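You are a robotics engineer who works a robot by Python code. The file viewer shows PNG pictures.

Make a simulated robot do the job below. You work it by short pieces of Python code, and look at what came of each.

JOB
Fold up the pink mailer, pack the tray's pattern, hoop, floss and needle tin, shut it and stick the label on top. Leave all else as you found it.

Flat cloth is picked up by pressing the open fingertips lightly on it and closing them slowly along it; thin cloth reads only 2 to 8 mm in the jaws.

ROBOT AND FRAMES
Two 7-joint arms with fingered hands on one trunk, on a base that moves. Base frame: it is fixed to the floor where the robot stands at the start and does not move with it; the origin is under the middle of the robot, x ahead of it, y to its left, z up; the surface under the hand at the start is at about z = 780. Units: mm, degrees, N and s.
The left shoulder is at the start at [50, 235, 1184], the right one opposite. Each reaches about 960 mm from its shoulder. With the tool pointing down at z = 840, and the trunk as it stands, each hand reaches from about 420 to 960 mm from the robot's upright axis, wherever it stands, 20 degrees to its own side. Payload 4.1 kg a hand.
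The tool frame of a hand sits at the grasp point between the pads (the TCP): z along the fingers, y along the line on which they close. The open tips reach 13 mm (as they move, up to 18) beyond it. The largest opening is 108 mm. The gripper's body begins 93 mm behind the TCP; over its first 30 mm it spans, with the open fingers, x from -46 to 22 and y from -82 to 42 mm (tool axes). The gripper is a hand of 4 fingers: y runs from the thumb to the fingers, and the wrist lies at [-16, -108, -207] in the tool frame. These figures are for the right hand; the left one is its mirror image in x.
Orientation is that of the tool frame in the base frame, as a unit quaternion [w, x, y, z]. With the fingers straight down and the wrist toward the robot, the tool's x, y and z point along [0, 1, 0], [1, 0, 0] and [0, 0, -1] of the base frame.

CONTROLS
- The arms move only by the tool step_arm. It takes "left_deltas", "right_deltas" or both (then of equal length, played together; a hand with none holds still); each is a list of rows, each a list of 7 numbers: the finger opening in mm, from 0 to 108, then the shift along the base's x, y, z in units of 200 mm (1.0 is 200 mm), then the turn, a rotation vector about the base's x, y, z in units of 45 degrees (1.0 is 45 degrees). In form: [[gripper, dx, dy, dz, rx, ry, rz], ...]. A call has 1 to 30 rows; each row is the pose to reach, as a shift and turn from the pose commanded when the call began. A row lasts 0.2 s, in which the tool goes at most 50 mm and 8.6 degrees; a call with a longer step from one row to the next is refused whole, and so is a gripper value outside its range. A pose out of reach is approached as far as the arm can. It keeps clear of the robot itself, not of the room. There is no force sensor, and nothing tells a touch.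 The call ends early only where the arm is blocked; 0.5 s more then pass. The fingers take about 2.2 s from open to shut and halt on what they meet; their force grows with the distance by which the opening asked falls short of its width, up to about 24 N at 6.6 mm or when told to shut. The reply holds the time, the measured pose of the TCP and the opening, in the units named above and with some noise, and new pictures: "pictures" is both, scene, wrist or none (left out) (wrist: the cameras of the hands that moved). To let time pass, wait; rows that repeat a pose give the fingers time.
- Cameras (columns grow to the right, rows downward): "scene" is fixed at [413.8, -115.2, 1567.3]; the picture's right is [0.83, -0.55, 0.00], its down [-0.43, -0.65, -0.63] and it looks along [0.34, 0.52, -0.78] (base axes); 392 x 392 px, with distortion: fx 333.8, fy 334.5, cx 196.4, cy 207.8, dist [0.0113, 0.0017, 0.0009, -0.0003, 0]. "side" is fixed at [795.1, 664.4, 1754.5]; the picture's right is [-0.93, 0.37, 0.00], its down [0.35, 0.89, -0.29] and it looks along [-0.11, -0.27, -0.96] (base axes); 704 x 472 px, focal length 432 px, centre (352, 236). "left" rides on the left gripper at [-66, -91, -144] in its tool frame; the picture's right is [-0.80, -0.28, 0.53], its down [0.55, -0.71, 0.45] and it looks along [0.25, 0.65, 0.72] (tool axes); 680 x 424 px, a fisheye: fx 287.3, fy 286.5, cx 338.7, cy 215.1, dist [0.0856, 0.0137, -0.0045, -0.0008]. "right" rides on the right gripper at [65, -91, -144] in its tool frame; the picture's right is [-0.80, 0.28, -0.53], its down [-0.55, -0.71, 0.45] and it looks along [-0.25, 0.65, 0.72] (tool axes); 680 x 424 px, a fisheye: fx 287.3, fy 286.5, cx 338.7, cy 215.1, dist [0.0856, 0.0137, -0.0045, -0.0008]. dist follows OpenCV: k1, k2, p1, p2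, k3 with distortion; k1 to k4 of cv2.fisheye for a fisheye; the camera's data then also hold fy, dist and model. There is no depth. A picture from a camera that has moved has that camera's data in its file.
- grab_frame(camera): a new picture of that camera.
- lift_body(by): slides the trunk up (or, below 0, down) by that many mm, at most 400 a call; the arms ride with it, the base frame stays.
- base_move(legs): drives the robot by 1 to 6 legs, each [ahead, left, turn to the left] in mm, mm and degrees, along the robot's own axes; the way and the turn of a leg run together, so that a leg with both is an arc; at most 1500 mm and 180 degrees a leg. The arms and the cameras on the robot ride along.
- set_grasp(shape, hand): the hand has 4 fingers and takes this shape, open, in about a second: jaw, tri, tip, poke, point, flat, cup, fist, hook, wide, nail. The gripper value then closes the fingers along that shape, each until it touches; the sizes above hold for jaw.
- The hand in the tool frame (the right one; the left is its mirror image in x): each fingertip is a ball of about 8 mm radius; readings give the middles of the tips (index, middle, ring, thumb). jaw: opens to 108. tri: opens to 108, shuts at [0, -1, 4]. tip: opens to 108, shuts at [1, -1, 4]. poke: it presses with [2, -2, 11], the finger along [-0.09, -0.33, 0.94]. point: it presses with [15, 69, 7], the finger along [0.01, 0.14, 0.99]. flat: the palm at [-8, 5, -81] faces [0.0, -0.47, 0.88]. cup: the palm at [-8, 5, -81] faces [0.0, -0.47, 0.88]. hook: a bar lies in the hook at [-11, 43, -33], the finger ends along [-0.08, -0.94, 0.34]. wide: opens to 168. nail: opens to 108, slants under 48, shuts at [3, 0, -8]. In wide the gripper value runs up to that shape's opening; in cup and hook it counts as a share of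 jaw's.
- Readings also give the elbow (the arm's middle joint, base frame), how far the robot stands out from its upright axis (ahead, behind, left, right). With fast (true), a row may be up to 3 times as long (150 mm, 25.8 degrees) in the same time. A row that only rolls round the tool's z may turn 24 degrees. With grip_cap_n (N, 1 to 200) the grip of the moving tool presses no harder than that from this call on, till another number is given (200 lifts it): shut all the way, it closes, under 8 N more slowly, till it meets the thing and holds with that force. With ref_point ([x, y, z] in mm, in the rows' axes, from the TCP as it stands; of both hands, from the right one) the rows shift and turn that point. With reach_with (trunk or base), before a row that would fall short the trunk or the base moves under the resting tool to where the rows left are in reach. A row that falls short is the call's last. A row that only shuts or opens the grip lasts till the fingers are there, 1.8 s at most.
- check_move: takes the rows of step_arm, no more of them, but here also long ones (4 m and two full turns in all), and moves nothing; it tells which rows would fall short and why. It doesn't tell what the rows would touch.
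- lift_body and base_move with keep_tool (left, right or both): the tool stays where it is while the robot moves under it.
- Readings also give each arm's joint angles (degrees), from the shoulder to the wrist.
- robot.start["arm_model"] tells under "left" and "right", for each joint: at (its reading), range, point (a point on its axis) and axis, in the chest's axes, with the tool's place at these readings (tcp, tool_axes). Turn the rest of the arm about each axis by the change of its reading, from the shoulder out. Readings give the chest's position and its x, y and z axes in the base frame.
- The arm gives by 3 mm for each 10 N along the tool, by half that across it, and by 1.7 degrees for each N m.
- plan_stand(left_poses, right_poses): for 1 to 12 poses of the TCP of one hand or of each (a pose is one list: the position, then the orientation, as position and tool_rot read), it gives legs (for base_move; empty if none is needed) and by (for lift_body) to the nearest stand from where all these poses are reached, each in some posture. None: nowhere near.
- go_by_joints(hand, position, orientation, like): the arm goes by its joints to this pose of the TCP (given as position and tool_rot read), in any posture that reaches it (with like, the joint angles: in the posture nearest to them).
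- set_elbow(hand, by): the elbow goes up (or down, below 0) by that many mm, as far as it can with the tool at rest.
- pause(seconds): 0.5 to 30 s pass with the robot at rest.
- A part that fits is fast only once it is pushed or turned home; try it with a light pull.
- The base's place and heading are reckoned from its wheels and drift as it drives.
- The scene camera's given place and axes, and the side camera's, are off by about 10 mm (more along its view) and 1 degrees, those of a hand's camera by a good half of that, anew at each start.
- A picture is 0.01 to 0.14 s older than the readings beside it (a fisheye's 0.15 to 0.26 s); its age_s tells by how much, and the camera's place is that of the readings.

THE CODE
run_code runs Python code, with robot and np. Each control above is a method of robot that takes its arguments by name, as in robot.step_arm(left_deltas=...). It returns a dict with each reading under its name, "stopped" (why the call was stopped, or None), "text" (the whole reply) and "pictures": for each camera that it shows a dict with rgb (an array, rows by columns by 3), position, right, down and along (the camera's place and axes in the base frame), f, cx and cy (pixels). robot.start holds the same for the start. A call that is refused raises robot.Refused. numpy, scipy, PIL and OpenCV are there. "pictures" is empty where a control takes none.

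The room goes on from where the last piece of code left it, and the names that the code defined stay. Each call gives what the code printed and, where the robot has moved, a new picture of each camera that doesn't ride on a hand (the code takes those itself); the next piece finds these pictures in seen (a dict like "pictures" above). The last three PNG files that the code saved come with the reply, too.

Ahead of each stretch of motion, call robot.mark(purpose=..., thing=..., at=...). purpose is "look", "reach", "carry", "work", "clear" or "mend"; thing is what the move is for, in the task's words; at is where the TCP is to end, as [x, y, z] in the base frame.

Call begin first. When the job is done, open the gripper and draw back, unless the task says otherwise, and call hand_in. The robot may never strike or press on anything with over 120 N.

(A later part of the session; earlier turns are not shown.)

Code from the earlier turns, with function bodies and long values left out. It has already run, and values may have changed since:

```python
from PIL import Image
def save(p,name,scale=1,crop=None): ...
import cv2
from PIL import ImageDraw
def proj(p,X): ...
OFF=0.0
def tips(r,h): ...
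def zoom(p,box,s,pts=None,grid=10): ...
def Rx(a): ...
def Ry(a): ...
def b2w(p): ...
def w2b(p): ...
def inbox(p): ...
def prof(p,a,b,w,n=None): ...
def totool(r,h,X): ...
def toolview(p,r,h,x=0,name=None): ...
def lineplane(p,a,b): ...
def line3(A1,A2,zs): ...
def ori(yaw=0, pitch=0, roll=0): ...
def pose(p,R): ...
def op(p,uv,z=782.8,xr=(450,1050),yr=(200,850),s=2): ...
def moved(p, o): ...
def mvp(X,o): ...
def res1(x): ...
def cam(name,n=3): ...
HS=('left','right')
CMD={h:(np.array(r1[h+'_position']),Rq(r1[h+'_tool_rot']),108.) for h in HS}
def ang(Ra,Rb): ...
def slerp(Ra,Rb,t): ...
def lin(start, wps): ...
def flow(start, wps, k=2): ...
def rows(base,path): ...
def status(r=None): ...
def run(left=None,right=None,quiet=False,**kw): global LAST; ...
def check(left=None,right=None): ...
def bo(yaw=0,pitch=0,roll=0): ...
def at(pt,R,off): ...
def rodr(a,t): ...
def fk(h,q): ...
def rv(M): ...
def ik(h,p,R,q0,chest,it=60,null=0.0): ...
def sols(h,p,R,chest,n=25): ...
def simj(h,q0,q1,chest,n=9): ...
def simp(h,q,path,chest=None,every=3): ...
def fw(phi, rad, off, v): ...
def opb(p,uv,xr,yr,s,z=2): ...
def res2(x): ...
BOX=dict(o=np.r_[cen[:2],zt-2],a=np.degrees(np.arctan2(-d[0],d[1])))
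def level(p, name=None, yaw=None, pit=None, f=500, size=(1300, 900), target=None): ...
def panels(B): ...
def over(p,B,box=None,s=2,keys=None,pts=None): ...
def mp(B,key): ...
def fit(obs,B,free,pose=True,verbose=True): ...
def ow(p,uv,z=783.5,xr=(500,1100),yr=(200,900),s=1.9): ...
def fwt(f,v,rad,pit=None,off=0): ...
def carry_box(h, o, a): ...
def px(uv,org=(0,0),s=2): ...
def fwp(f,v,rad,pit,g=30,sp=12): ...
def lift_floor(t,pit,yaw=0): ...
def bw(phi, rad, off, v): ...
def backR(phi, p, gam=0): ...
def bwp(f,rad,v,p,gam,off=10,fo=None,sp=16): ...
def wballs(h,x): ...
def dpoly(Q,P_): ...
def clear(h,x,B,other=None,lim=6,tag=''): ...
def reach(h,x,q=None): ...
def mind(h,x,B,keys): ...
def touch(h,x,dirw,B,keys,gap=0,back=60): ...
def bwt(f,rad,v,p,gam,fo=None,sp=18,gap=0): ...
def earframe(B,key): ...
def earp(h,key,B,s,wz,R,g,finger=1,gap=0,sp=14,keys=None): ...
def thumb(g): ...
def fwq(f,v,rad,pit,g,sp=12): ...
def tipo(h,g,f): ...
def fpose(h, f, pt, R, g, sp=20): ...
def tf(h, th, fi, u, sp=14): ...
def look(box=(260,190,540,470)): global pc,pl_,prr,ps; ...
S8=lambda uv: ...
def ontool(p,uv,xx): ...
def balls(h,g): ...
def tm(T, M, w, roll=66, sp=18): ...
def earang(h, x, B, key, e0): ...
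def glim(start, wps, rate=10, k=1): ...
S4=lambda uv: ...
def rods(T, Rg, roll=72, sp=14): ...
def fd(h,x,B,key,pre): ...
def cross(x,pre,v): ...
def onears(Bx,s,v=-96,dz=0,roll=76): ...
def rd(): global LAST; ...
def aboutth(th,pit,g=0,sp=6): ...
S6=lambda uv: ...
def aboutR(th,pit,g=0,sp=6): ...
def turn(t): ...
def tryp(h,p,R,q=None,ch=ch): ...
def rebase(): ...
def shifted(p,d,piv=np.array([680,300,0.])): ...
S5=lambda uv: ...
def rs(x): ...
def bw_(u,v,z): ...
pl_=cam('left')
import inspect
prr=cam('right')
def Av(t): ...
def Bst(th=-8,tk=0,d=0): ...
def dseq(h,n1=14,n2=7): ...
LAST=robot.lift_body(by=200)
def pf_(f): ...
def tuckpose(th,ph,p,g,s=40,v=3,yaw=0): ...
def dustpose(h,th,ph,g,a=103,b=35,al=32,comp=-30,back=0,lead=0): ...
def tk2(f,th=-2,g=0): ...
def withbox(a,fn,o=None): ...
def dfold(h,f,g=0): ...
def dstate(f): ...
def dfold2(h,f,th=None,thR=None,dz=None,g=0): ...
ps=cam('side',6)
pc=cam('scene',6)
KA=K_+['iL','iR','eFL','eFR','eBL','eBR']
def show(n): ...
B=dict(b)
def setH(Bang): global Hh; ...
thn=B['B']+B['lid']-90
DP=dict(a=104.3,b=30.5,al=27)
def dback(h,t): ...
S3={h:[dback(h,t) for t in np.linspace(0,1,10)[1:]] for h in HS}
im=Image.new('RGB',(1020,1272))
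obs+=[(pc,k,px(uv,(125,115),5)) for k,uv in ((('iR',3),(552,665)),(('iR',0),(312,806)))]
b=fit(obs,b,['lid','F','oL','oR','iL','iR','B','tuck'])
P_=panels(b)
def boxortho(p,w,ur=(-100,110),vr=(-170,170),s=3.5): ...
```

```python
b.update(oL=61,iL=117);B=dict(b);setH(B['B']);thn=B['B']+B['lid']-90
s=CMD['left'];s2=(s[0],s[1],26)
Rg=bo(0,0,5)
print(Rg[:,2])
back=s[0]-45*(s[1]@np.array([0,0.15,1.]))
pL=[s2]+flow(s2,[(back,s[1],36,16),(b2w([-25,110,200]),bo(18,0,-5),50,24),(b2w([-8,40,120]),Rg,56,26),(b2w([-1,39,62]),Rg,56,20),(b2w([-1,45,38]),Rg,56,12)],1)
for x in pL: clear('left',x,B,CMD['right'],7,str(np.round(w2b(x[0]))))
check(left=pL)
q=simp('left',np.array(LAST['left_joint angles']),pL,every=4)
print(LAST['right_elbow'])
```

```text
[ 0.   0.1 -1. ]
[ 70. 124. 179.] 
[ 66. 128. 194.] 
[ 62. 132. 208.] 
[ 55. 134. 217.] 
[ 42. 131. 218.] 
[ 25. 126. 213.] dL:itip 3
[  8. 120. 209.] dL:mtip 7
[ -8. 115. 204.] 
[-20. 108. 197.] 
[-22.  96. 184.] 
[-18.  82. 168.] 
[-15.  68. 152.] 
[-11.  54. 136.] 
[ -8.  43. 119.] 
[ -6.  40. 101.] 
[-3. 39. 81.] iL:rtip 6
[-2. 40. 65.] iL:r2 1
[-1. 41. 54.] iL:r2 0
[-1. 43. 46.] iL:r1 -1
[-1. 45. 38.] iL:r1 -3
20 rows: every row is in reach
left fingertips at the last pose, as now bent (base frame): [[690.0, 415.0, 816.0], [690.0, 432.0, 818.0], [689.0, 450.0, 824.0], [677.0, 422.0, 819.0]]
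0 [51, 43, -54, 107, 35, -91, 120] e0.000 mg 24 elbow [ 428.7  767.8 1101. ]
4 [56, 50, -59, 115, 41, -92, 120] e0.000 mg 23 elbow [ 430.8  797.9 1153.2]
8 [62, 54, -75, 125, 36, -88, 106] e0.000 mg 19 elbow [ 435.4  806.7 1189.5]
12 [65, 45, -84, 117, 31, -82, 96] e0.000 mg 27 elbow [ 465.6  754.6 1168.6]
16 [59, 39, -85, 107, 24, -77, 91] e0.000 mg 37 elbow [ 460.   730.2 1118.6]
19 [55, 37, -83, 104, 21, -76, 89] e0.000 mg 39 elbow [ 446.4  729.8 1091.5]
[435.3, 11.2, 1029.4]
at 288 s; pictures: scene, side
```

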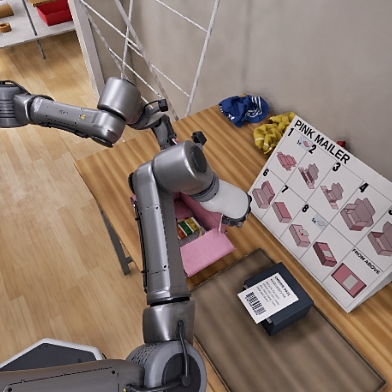

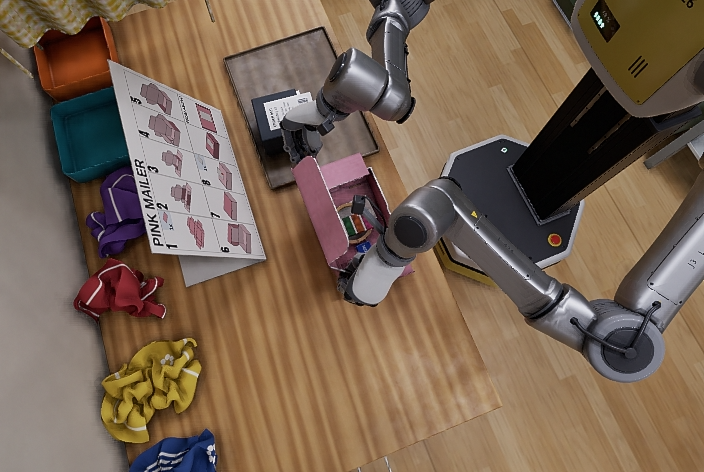

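```python
pL=[s2]+flow(s2,[(back,s[1],36,16),(b2w([-10,132,224]),bo(25,0,-10),46,24),(b2w([-25,80,180]),bo(10,0,0),52,26),(b2w([-6,39,105]),Rg,54,26)],1)
for x in pL: clear('left',x,B,CMD['right'],7,str(np.round(w2b(x[0]))))
robot.mark(purpose='mend',thing='needle tin',at=b2w([-1,48,16]).round().tolist())
run(left=pL)
look()
over(ps,B,(260,125,430,315),5,KA).save('a.png');over(pl_,B,None,2,KA).save('b.png');boxortho(pl_,12).save('c.png')
```

```text
[ 70. 124. 179.] 
[ 66. 128. 194.] 
[ 62. 132. 208.] 
[ 55. 135. 218.] 
[ 41. 135. 222.] 
[ 24. 134. 223.] 
[  7. 133. 223.] 
[ -7. 128. 220.] 
[-15. 115. 209.] 
[-20.  97. 195.] 
[-23.  82. 179.] 
[-20.  70. 161.] 
[-15.  59. 142.] 
[-11.  49. 124.] 
[ -6.  39. 105.] 
left pos [677.7 417.  889.9] box [ -7.9  38.6 108.3] err [-1.9 -0.4  3.3] rot [ 0.4 -0.   0.4] gap 53.4 q [56, 38, -76, 112, 25, -87, 85]
right pos [750.1 252.3 963.3] box [  65.3 -125.7  181.7] err [ 1.4 -0.8  2.3] rot [ 0.3 -0.3  0.4] gap 0.8 q [47, 23, -44, 101, 20, -105, 115]
at 292 s; pictures: scene, side, a.png, b.png, c.png
```

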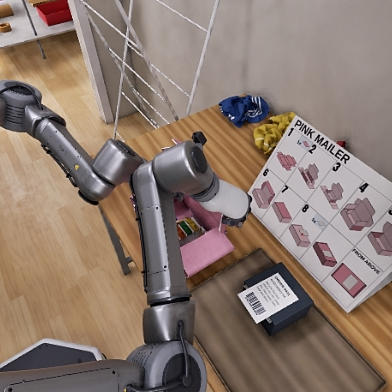

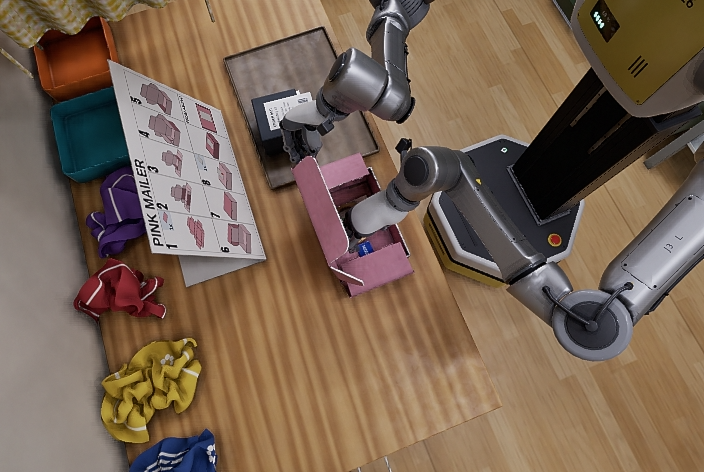

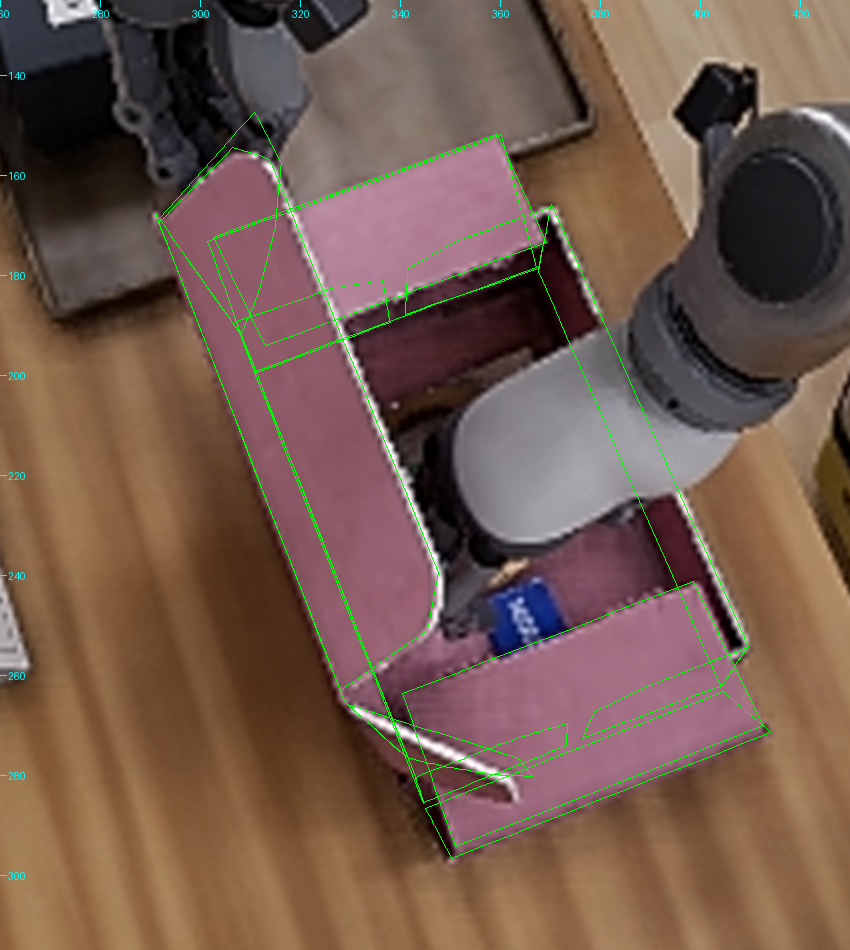

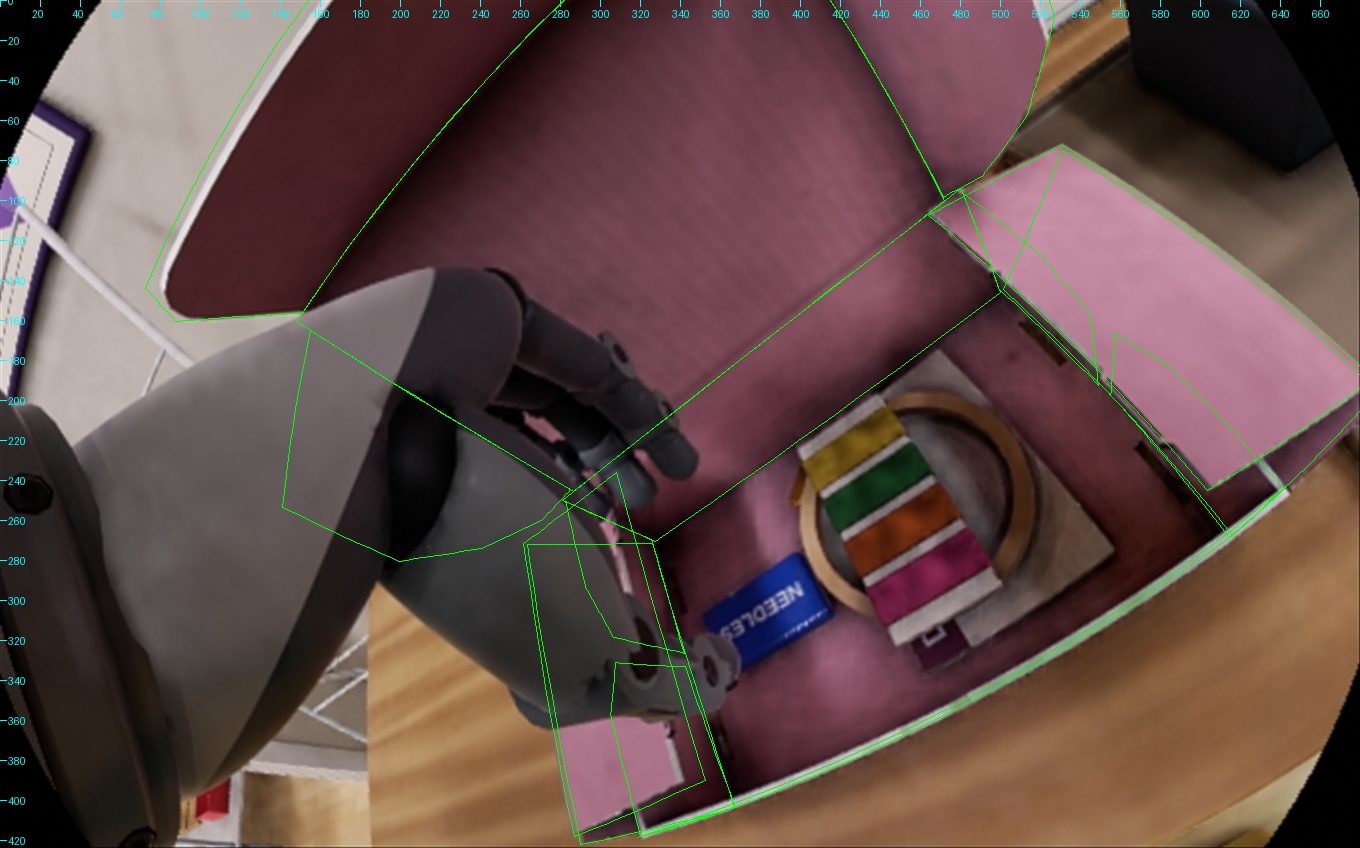

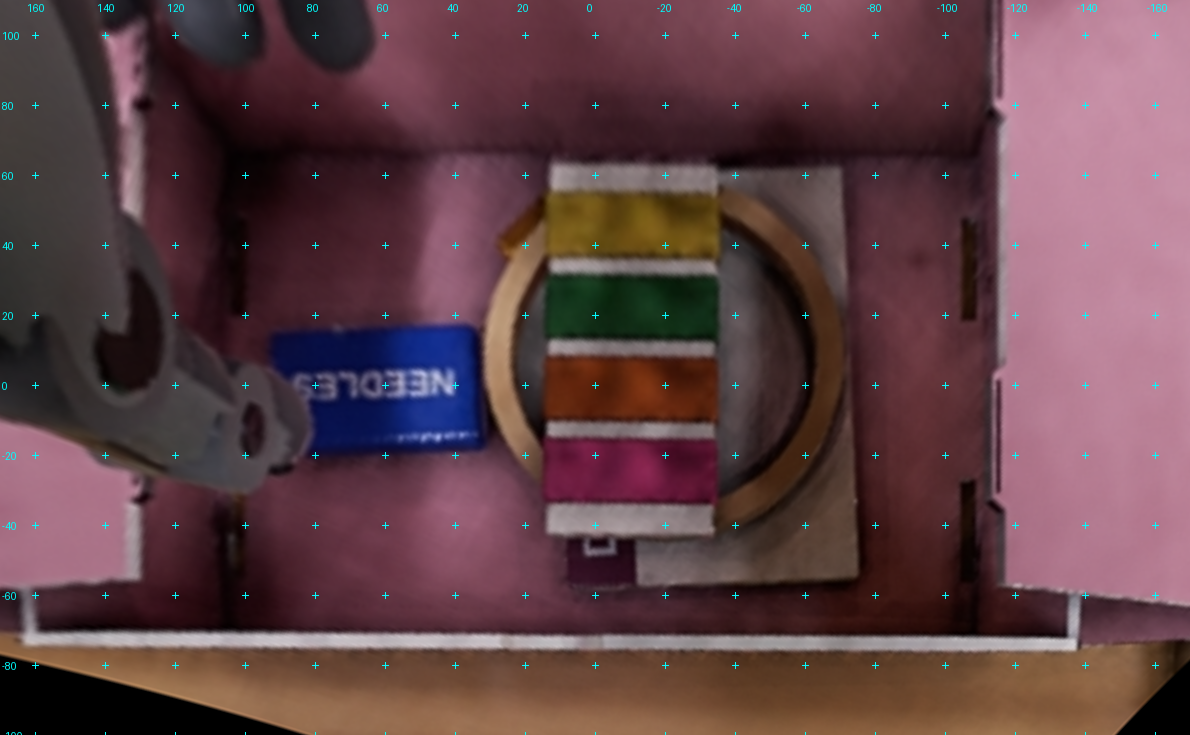

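```python
pg=b2w([0.5,48,14.3])
pL=flow(CMD['left'],[(b2w([-1,40,62]),Rg,52,22),(b2w([0.5,46,32]),Rg,50,14),(pg,Rg,50,7)],1)
run(left=pL)
print(w2b(tips(LAST,'left')))
pl_=cam('left');save(pl_,'a.png',1.5)
```

```text
left pos [684.3 425.4 796.6] box [-1.3 47.1 15. ] err [-1.8 -0.9  0.7] rot [ 0.3 -0.1  0.5] gap 50.5 q [50, 35, -80, 101, 17, -77, 86]
right pos [750.  252.3 963.1] box [  65.2 -125.7  181.5] err [ 1.3 -0.8  2.1] rot [ 0.3 -0.3  0.4] gap 1.5 q [47, 23, -44, 101, 20, -105, 115]
[[ 32.   39.    9.8]
 [ 30.2  57.7  11.7]
 [ 32.1  74.2  18. ]
 [-34.   49.7  12.3]]
at 294 s; pictures: scene, side, a.png
```

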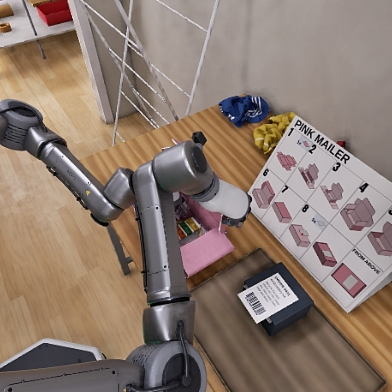

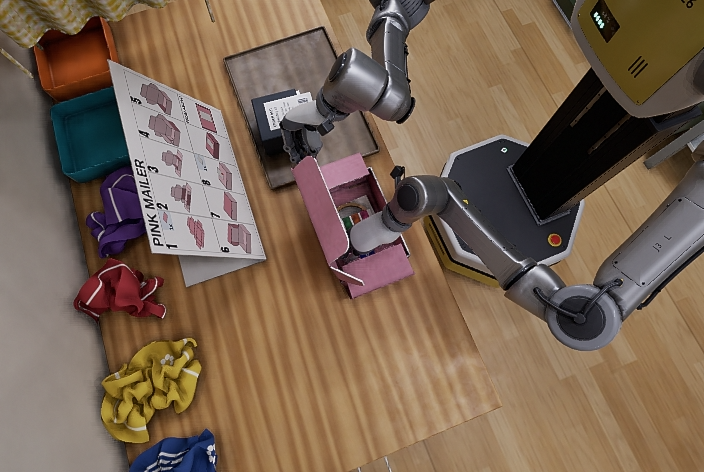

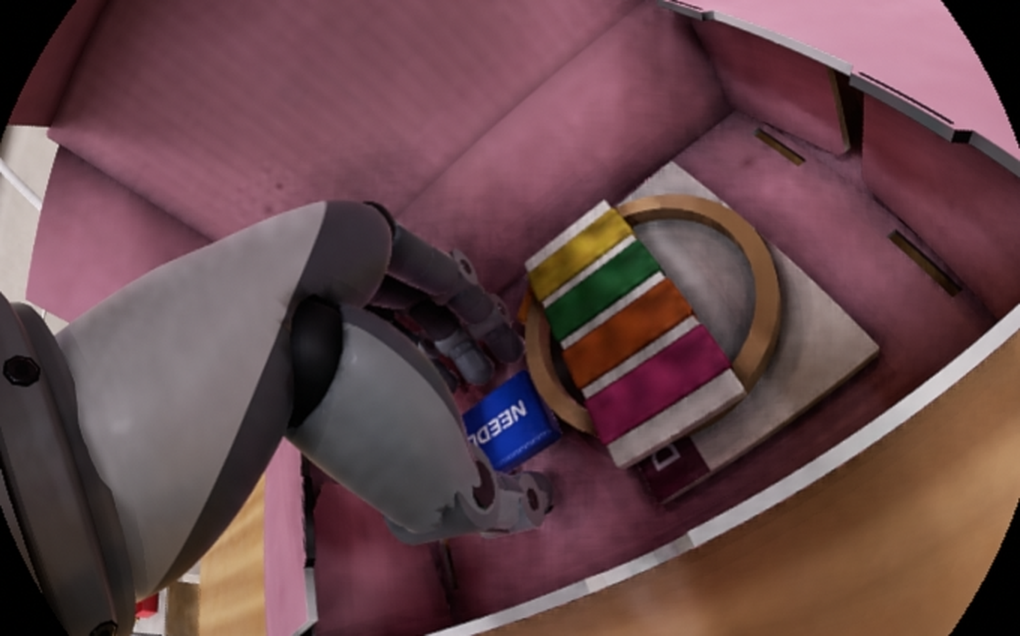

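```python
run(left=[(pg,Rg,36),(pg,Rg,22)],grip_cap_n=10)
print(w2b(tips(LAST,'left')))
pL=flow(CMD['left'],[(b2w([0.5,48,22]),Rg,22,8),(b2w([1,42,44]),Rg,22,12),(b2w([3,15,54]),Rg,22,16),(b2w([5,-22,54]),Rg,22,16),(b2w([5.5,-27.5,46]),Rg,22,8)],1)
for x in pL[::2]: clear('left',x,B,CMD['right'],4,str(np.round(w2b(x[0]))))
run(left=pL)
print(w2b(tips(LAST,'left')))
pl_=cam('left');save(pl_,'a.png',1.5);boxortho(pl_,44).save('b.png')
```

```text
left pos [684.5 425.9 797. ] box [-1.1 47.6 15.4] err [-1.6 -0.4  1.1] rot [ 0.3 -0.1  0.5] gap 33.0 q [50, 35, -80, 101, 17, -77, 86]
right pos [749.9 252.1 963. ] box [  65.1 -125.9  181.4] err [ 1.2 -1.   2. ] rot [ 0.3 -0.2  0.3] gap 1.6 q [47, 23, -44, 101, 20, -105, 115]
[[ 23.2  39.8  10.8]
 [ 22.9  58.3  12.2]
 [ 18.7  74.8  18.2]
 [-24.   49.2  12.7]]
[ 1. 47. 23.] iL:r1 -4
[ 1. 39. 42.] iL:r1 2
[ 3. 15. 53.] 
[  4. -10.  54.] 
[  5. -25.  50.] 
left pos [690.4 348.8 827.3] box [  5.1 -29.5  45.7] err [-0.4 -2.  -0.3] rot [ 0.3 -0.1  0.5] gap 33.2 q [55, 27, -79, 98, 21, -83, 87]
right pos [750.4 253.2 963.8] box [  65.6 -124.8  182.2] err [1.7 0.1 2.8] rot [ 0.3 -0.1  0.3] gap 1.7 q [48, 23, -44, 102, 20, -105, 115]
[[ 29.4 -37.3  41.1]
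 [ 29.2 -18.8  42.5]
 [ 24.2  -2.6  48. ]
 [-17.8 -27.9  43. ]]
at 299 s; pictures: scene, side, a.png, b.png
```

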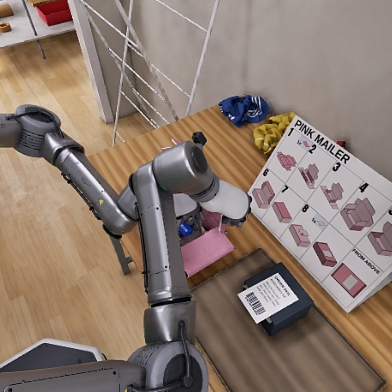

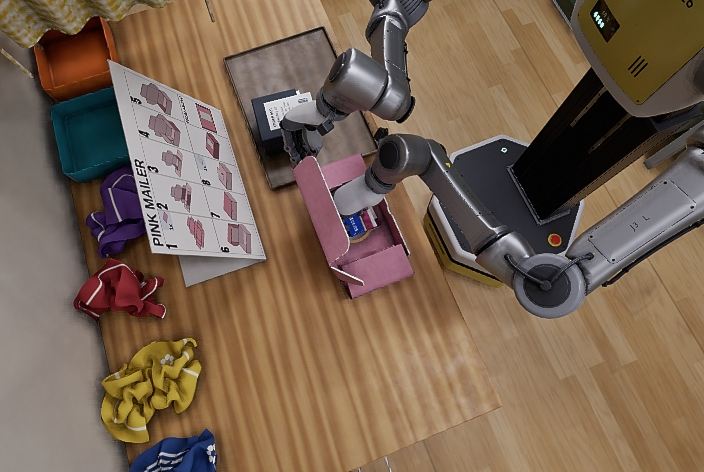

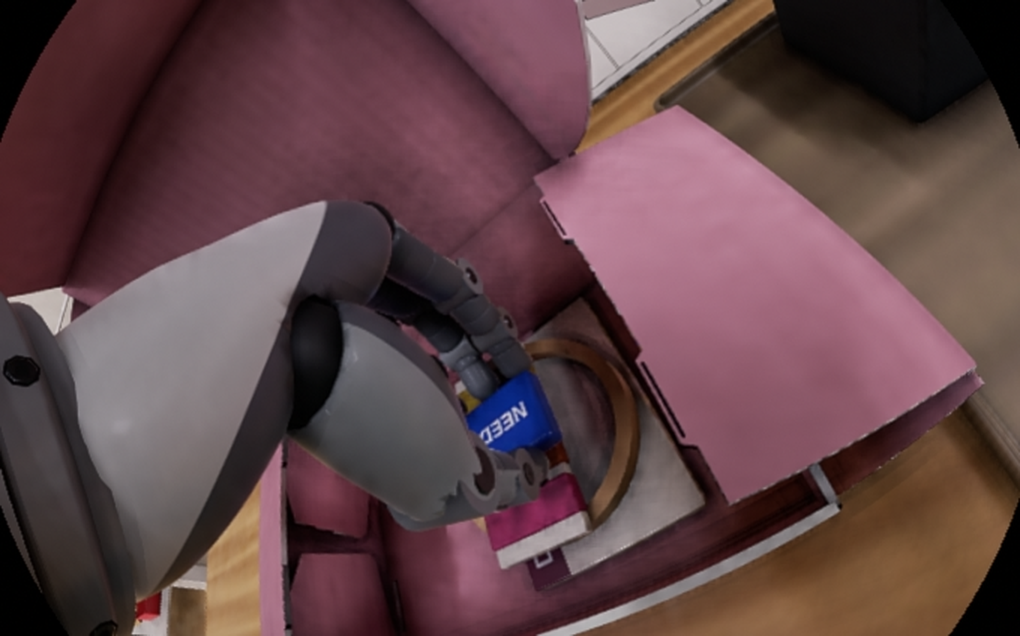

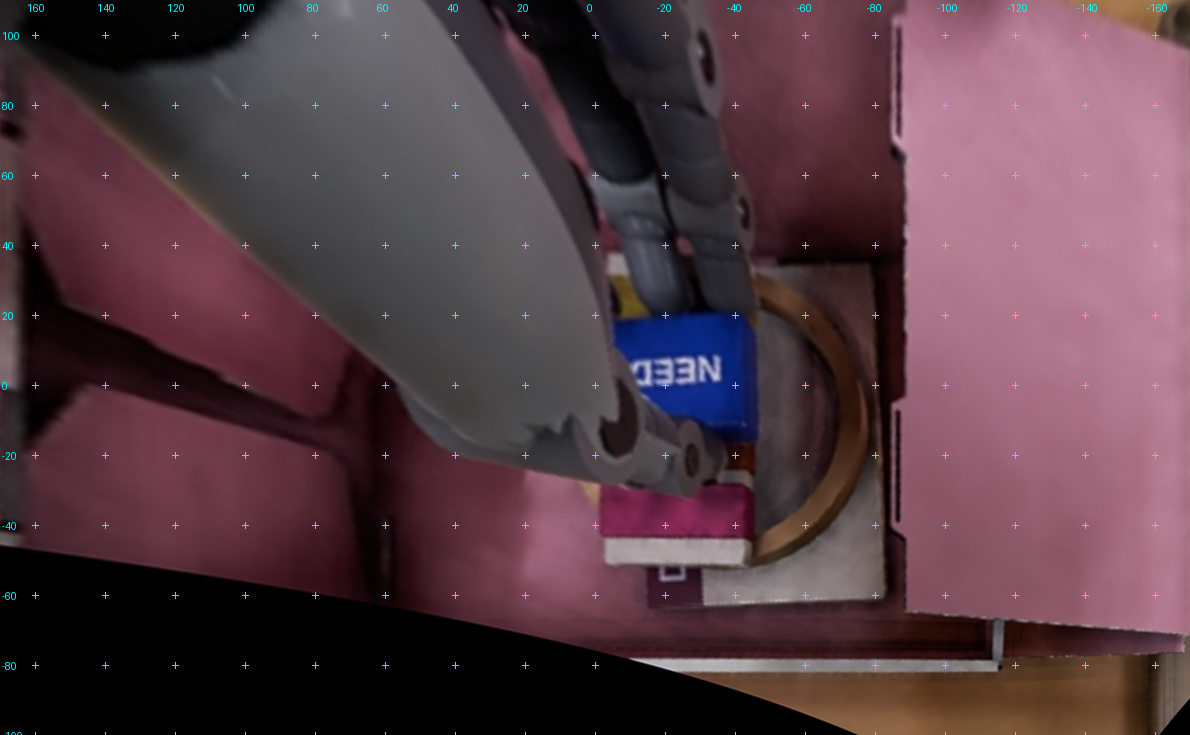

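```python
U0=-12
def wst(o,i,side='L',base=None):
    b=dict(base or B);b['o'+side]=o;b['i'+side]=i;return b
B['dL']=48
keys=[((172,97),(82,114),61,117),((161,56),(76,90),61,117),((143,55),(70,82),76,118),((125,52),(67,68),89.5,120),((124.6,42),(72,50),90,138),((124.4,33),(84,34),90,159),((124.3,27),(99.3,26),90,180)]
for th_,fi_,o_,i_ in keys:
    x=tf('left',th_,fi_,U0);print(np.round(w2b(x[0])),'g%.0f'%x[2],end=' ');clear('left',x,wst(o_,i_),CMD['right'],6,'')
pr=b2w([5.5,-27,42.3])
pA=glim((pr,Rg,48),[(pr+[0,0,22],Rg,48,14),(b2w([-12,20,115]),bo(-20,0,0),58,26),(b2w([-18,85,135]),bo(-62,6),70,24),tf('left',*keys[0][:2],U0,20)],10,1)
for x in pA: clear('left',x,B,CMD['right'],7,str(np.round(w2b(x[0]))))
check(left=pA+glim(pA[-1],[tf('left',*k[:2],U0) for k in keys[1:]]))
```

```text
[-12. 127. 108.] g77  
[-12. 119.  76.] g77  oL:ttip 4
[-12. 107.  71.] g63  oL:ttip 5
[-12.  96.  63.] g45  eFL:ttip 3; oL:ttip 0; iL:itip 4
[-12.  98.  49.] g37  eFL:ttip 3; oL:ttip 0; iL:itip 1
[-12. 104.  37.] g24  eFL:ttip 2; dL:palm 5; oL:ttip 0; iL:itip -1
[-12. 111.  29.] g8  eFL:ttip 2; eBL:rtip 4; dL:palm 5; oL:ttip 0; iL:itip -0
[  5. -27.  53.] lid:m1 7
[  4. -23.  66.] 
[ -0. -11.  81.] 
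[-6.  4. 98.] 
[-11.  19. 112.] 
[-13.  31. 118.] 
[-14.  42. 122.] 
[-15.  53. 125.] 
[-16.  63. 128.] 
[-17.  74. 132.] 
[-17.  85. 132.] 
[-16.  96. 128.] 
[-15. 106. 122.] 
[-14. 117. 115.] 
[-12. 127. 108.] 
28 rows: every row is in reach
left fingertips at the last pose, as now bent (base frame): [[664.0, 465.0, 807.0], [683.0, 465.0, 807.0], [700.0, 470.0, 812.0], [674.0, 512.0, 810.0]]
at 299 s; pictures: scene, side
```

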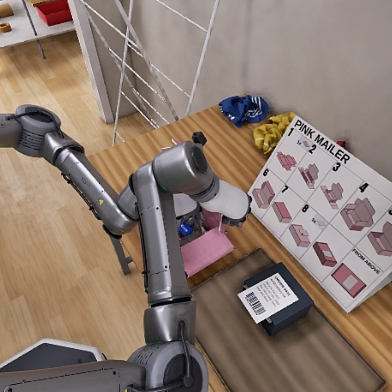

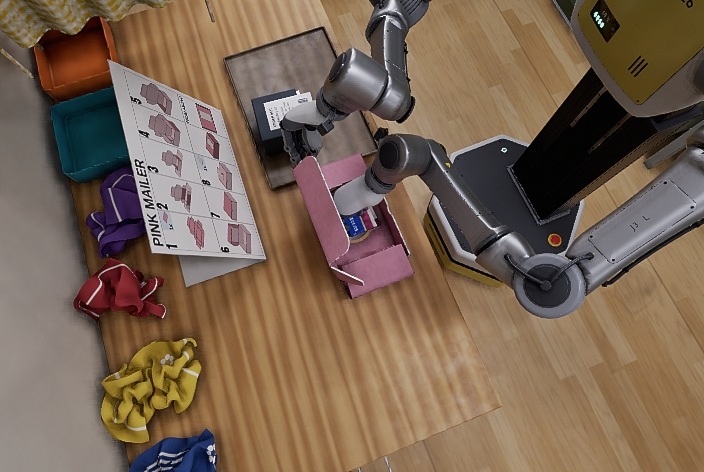

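```python
U0=-14
run(left=[(pr,Rg,22),(pr,Rg,46)],quiet=True)
robot.mark(purpose='mend',thing='left side wall of the mailer',at=tf('left',*keys[-1][:2],U0)[0].round().tolist())
pA=glim((pr,Rg,46),[(pr+[-1,0,22],Rg,46,14),(b2w([-12,20,115]),bo(-20,0,0),58,26),(b2w([-18,85,135]),bo(-62,6),70,24),tf('left',*keys[0][:2],U0,20),tf('left',(165,60),(78,94),U0,14)],10,1)
run(left=pA)
look()
over(ps,B,(260,125,430,315),5,KA).save('a.png');over(pl_,B,None,2,KA).save('b.png')
print(w2b(tips(LAST,'left')))
```

```text
left pos [670.4 500.5 860.7] box [-15.5 122.1  79.1] err [-1.5 -0.2 -0.4] rot [-0.2 -0.2  0. ] gap 77.2 q [53, 55, -64, 86, 134, -50, -79]
right pos [750.4 253.7 963.9] box [  65.5 -124.3  182.3] err [1.7 0.6 2.9] rot [ 0.2 -0.2  0.2] gap 1.0 q [48, 23, -44, 102, 20, -105, 116]
[[-24.4  77.5  92.7]
 [ -6.2  76.8  92.4]
 [ 12.2  78.1  96.7]
 [-10.5 164.6  59. ]]
at 305 s; pictures: scene, side, a.png, b.png
```

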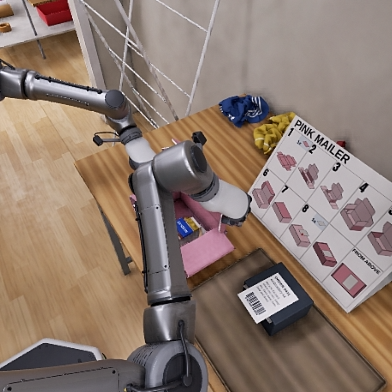

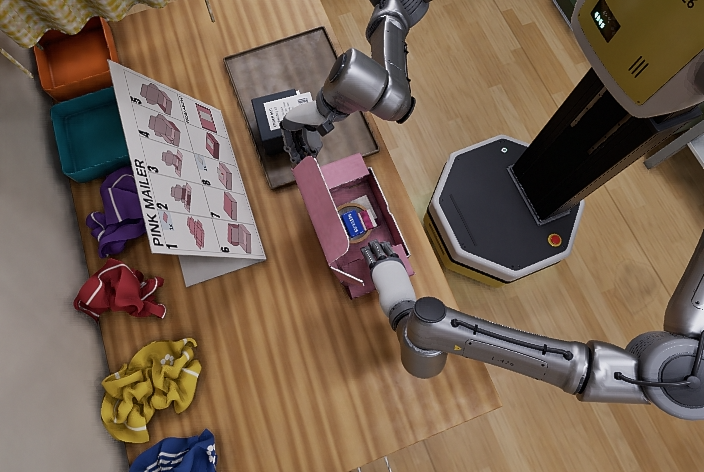

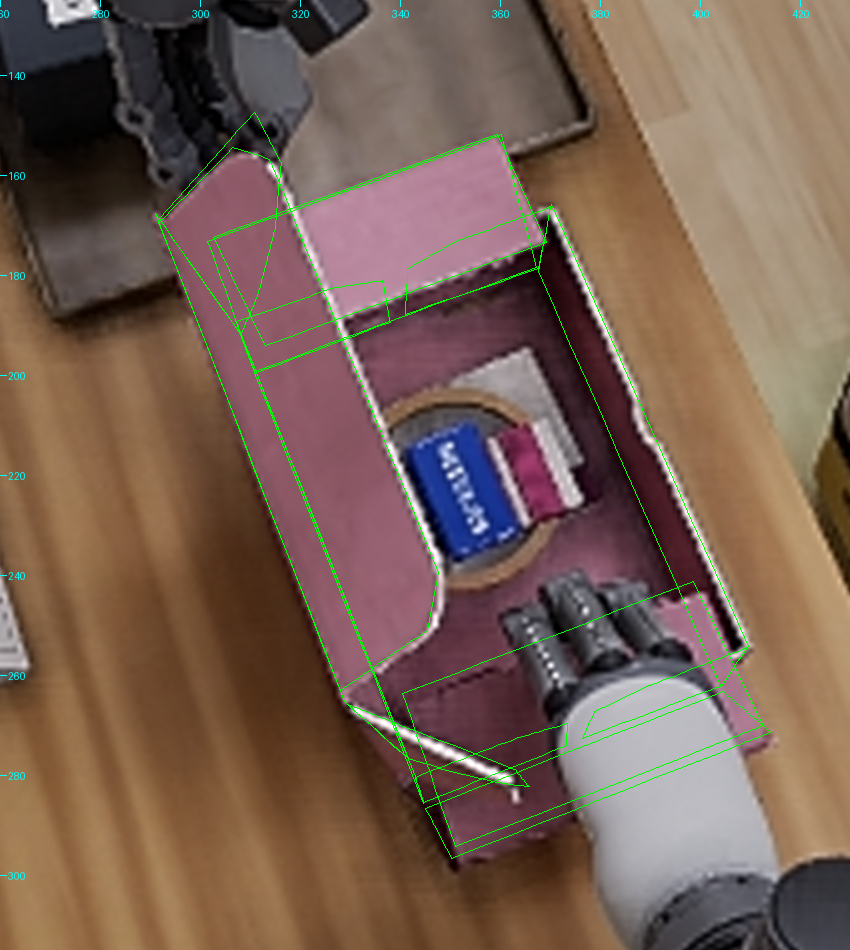

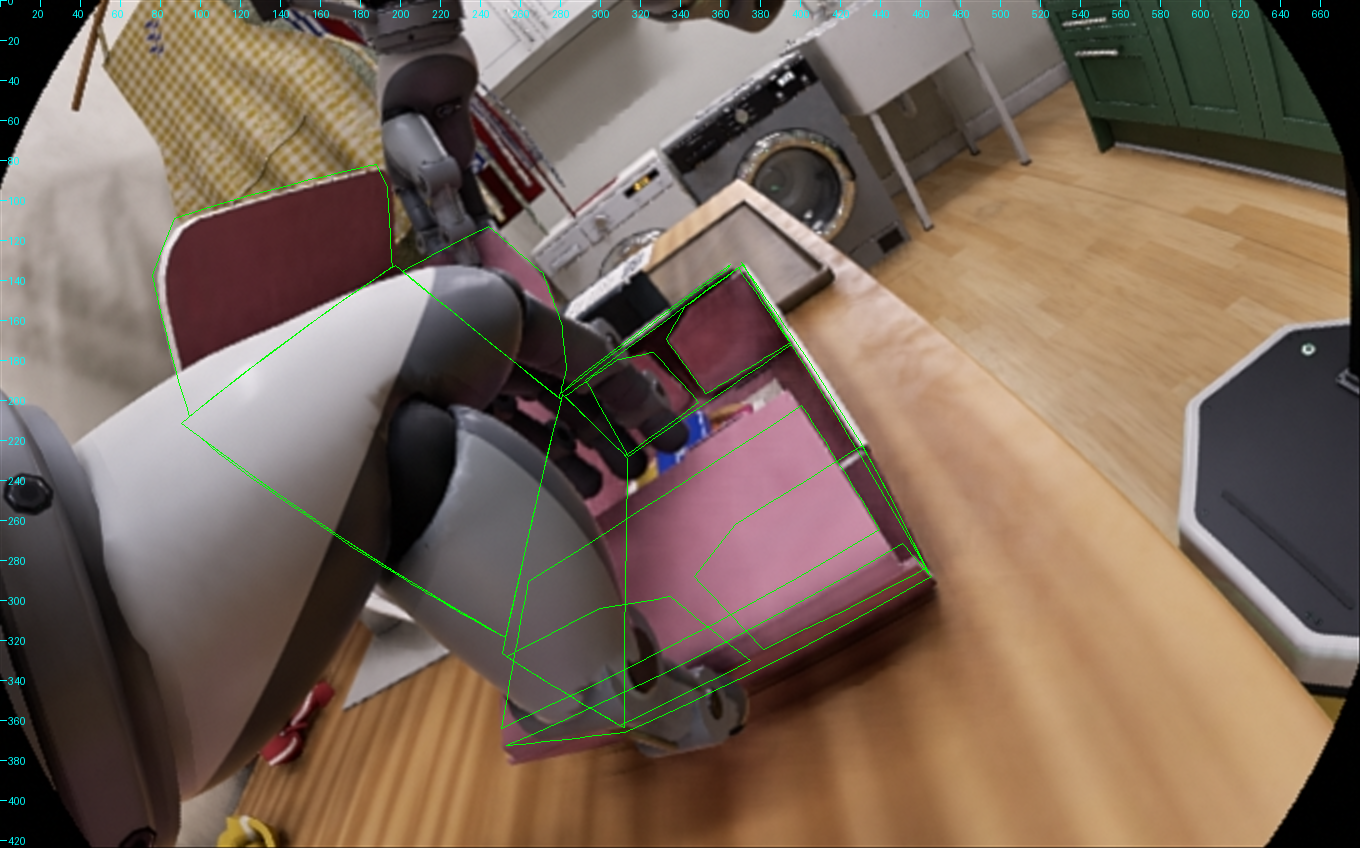

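```python
pW=glim(CMD['left'],[tf('left',(158,54),(76,92),U0,9),tf('left',(143,55),(70,84),U0,9),tf('left',(125.5,52),(66,70),U0,9)],10,1)
run(left=pW,grip_cap_n=200)
look();b=wst(89,120)
over(ps,b,(260,125,430,315),5,KA).save('a.png');over(pl_,b,(200,100,560,424),3,KA).save('b.png');zoom(pl_,(200,100,560,424),3,None,grid=20).save('c.png')
print(w2b(tips(LAST,'left')))
```

```text
left pos [670.8 474.8 847.1] box [-15.   96.4  65.5] err [-1.   0.3  1.5] rot [-0.7 -0.   0. ] gap 51.4 q [57, 53, -71, 87, 130, -44, -74]
right pos [750.4 253.2 963.6] box [  65.6 -124.8  182. ] err [1.7 0.1 2.6] rot [ 0.1 -0.1  0.2] gap 1.0 q [48, 23, -45, 102, 20, -105, 116]
[[-24.   64.6  70.8]
 [ -4.9  66.2  71.1]
 [ 12.2  66.3  75. ]
 [-11.1 132.1  51.5]]
at 306 s; pictures: scene, side, a.png, b.png, c.png
```

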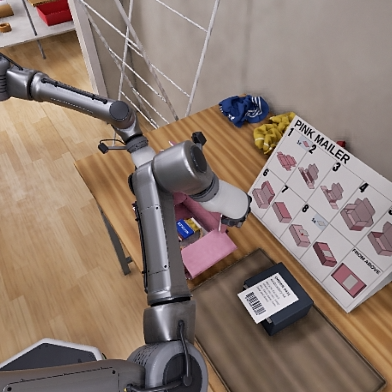

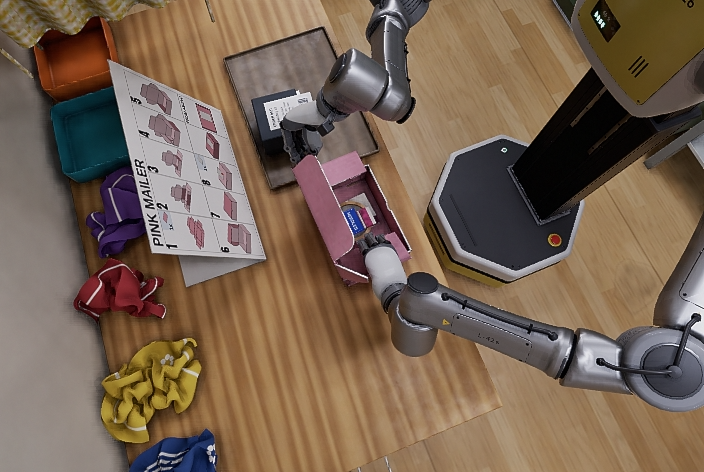

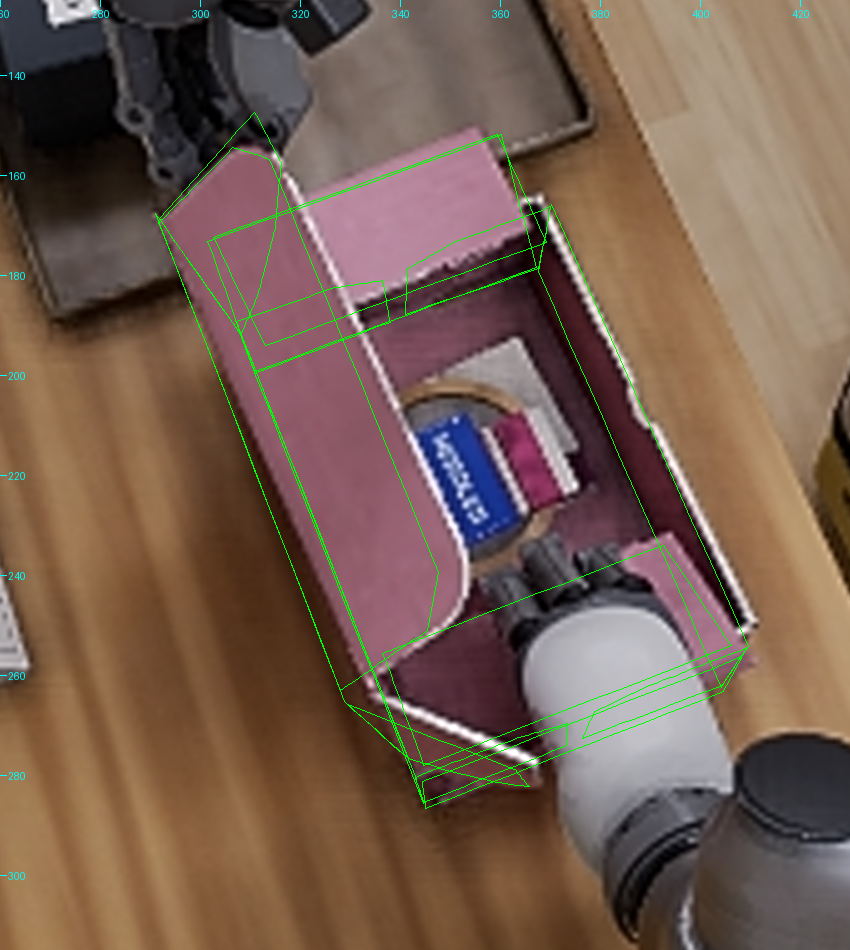

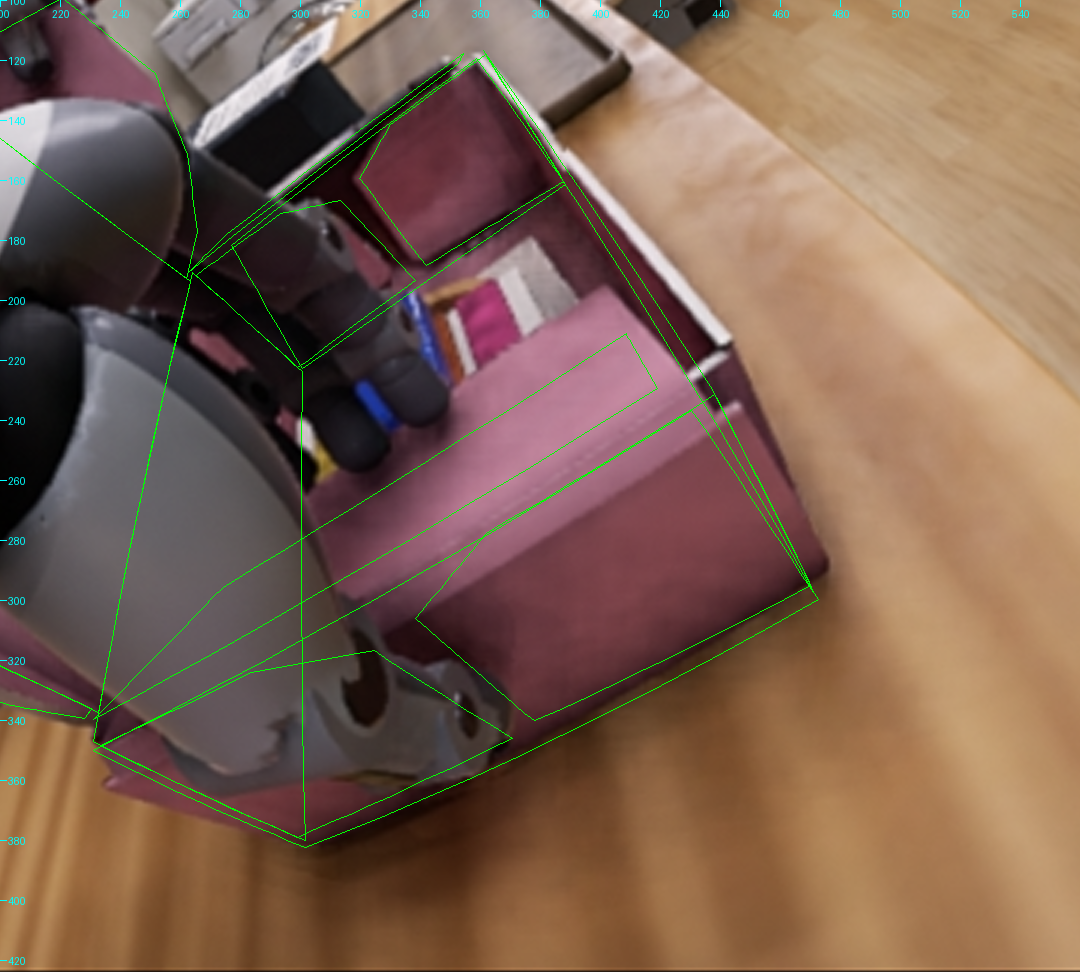

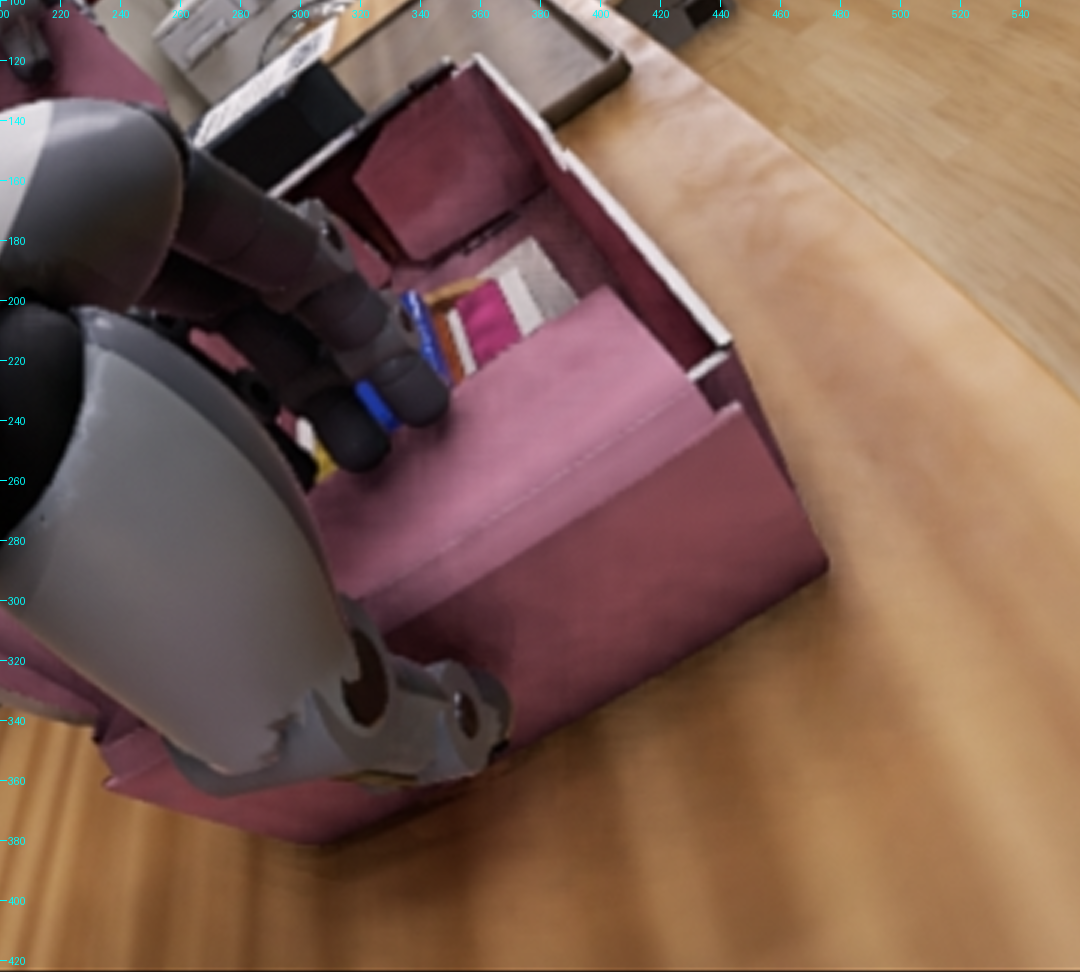

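```python
obs=[(ps,k,px(uv,(260,125),5)) for k,uv in ((('F',1),(540,199)),(('F',2),(755,627)),(('lid',2),(372,692)),(('lid',1),(158,220)),(('iR',0),(478,128)),(('iL',1),(673,535)))]
obs+=[(pl_,k,px(uv,(200,100),3)) for k,uv in ((('F',1),(476,57)),(('F',2),(728,343)),(('iL',1),(611,286)),(('oL',1),(738,404)),(('oL',2),(106,783)),(('oL',0),(828,562)))]
b=fit(obs,wst(80,120),['lid','F','oL','iL','B','oR'])
over(ps,b,(260,125,430,315),5,KA).save('a.png');over(pl_,b,(200,100,560,424),3,KA).save('b.png')
print(w2b(tips(LAST,'left')),LAST['left_fingertips'],CMD['left'][2]);P_=panels(b)
for k in('iL','oL','B','dL','eBL','eFL'): print(k,np.round(P_[k],1).tolist())
```

```text
{'o': array([684.5, 375.6, 781.6]), 'a': np.float64(2.3688202254347295)} {'F': 85.7, 'B': 98.3, 'eFL': 90.0, 'eFR': 90.0, 'eBL': 90.0, 'lid': -19.2, 'oL': 80.9, 'iL': 116.2, 'eBR': 90.0, 'oR': 47.7, 'iR': 116.2, 'tuck': 51.0, 'dL': 48.0, 'dR': 52.0} 
res [-0.6 -1.3  0.5  0.2  0.1  1.6  0.2 -0.8  0.4 -0.3 -0.5 -1.1 -1.3 -1.8  0.1  0.3 -0.   0.7 -0.1  0.4  0.6  0.5  0.5  0.8]
[[-20.   68.3  70.8]
 [ -0.9  69.1  71.1]
 [ 16.2  68.3  75. ]
 [ -4.1 135.1  51.5]] [[-9.0, 31.9, 4.5], [10.1, 30.5, 3.7], [27.2, 31.6, 0.0], [3.9, -38.2, 2.6]] 46.72043994175114
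iL [[-71.0, 121.5, 76.6], [-68.0, 55.1, 56.2], [68.0, 55.1, 56.2], [71.0, 121.5, 76.6]]
oL [[-74.0, 115.0, 1.2], [-74.0, 126.4, 72.3], [74.0, 126.4, 72.3], [74.0, 115.0, 1.2]]
B [[74.0, -112.7, 1.2], [63.8, -112.7, 71.5], [63.8, 112.7, 71.5], [74.0, 112.7, 1.2]]
dL [[64.2, 104.5, 73.4], [51.5, 117.5, 84.0], [38.3, 133.6, 110.0], [30.5, 146.3, 144.1], [40.0, 146.3, 193.2], [90.0, 104.5, 207.0]]
eBL [[73.6, 112.7, 4.2], [4.0, 112.7, -5.9], [-3.3, 112.7, 44.5], [17.7, 112.7, 59.7], [64.1, 112.7, 69.5]]
eFL [[-74.2, 112.7, 4.2], [-4.1, 112.7, 9.4], [-7.9, 112.7, 60.3], [-31.7, 112.7, 70.5], [-79.1, 112.7, 70.0]]
at 306 s; pictures: a.png, b.png
```

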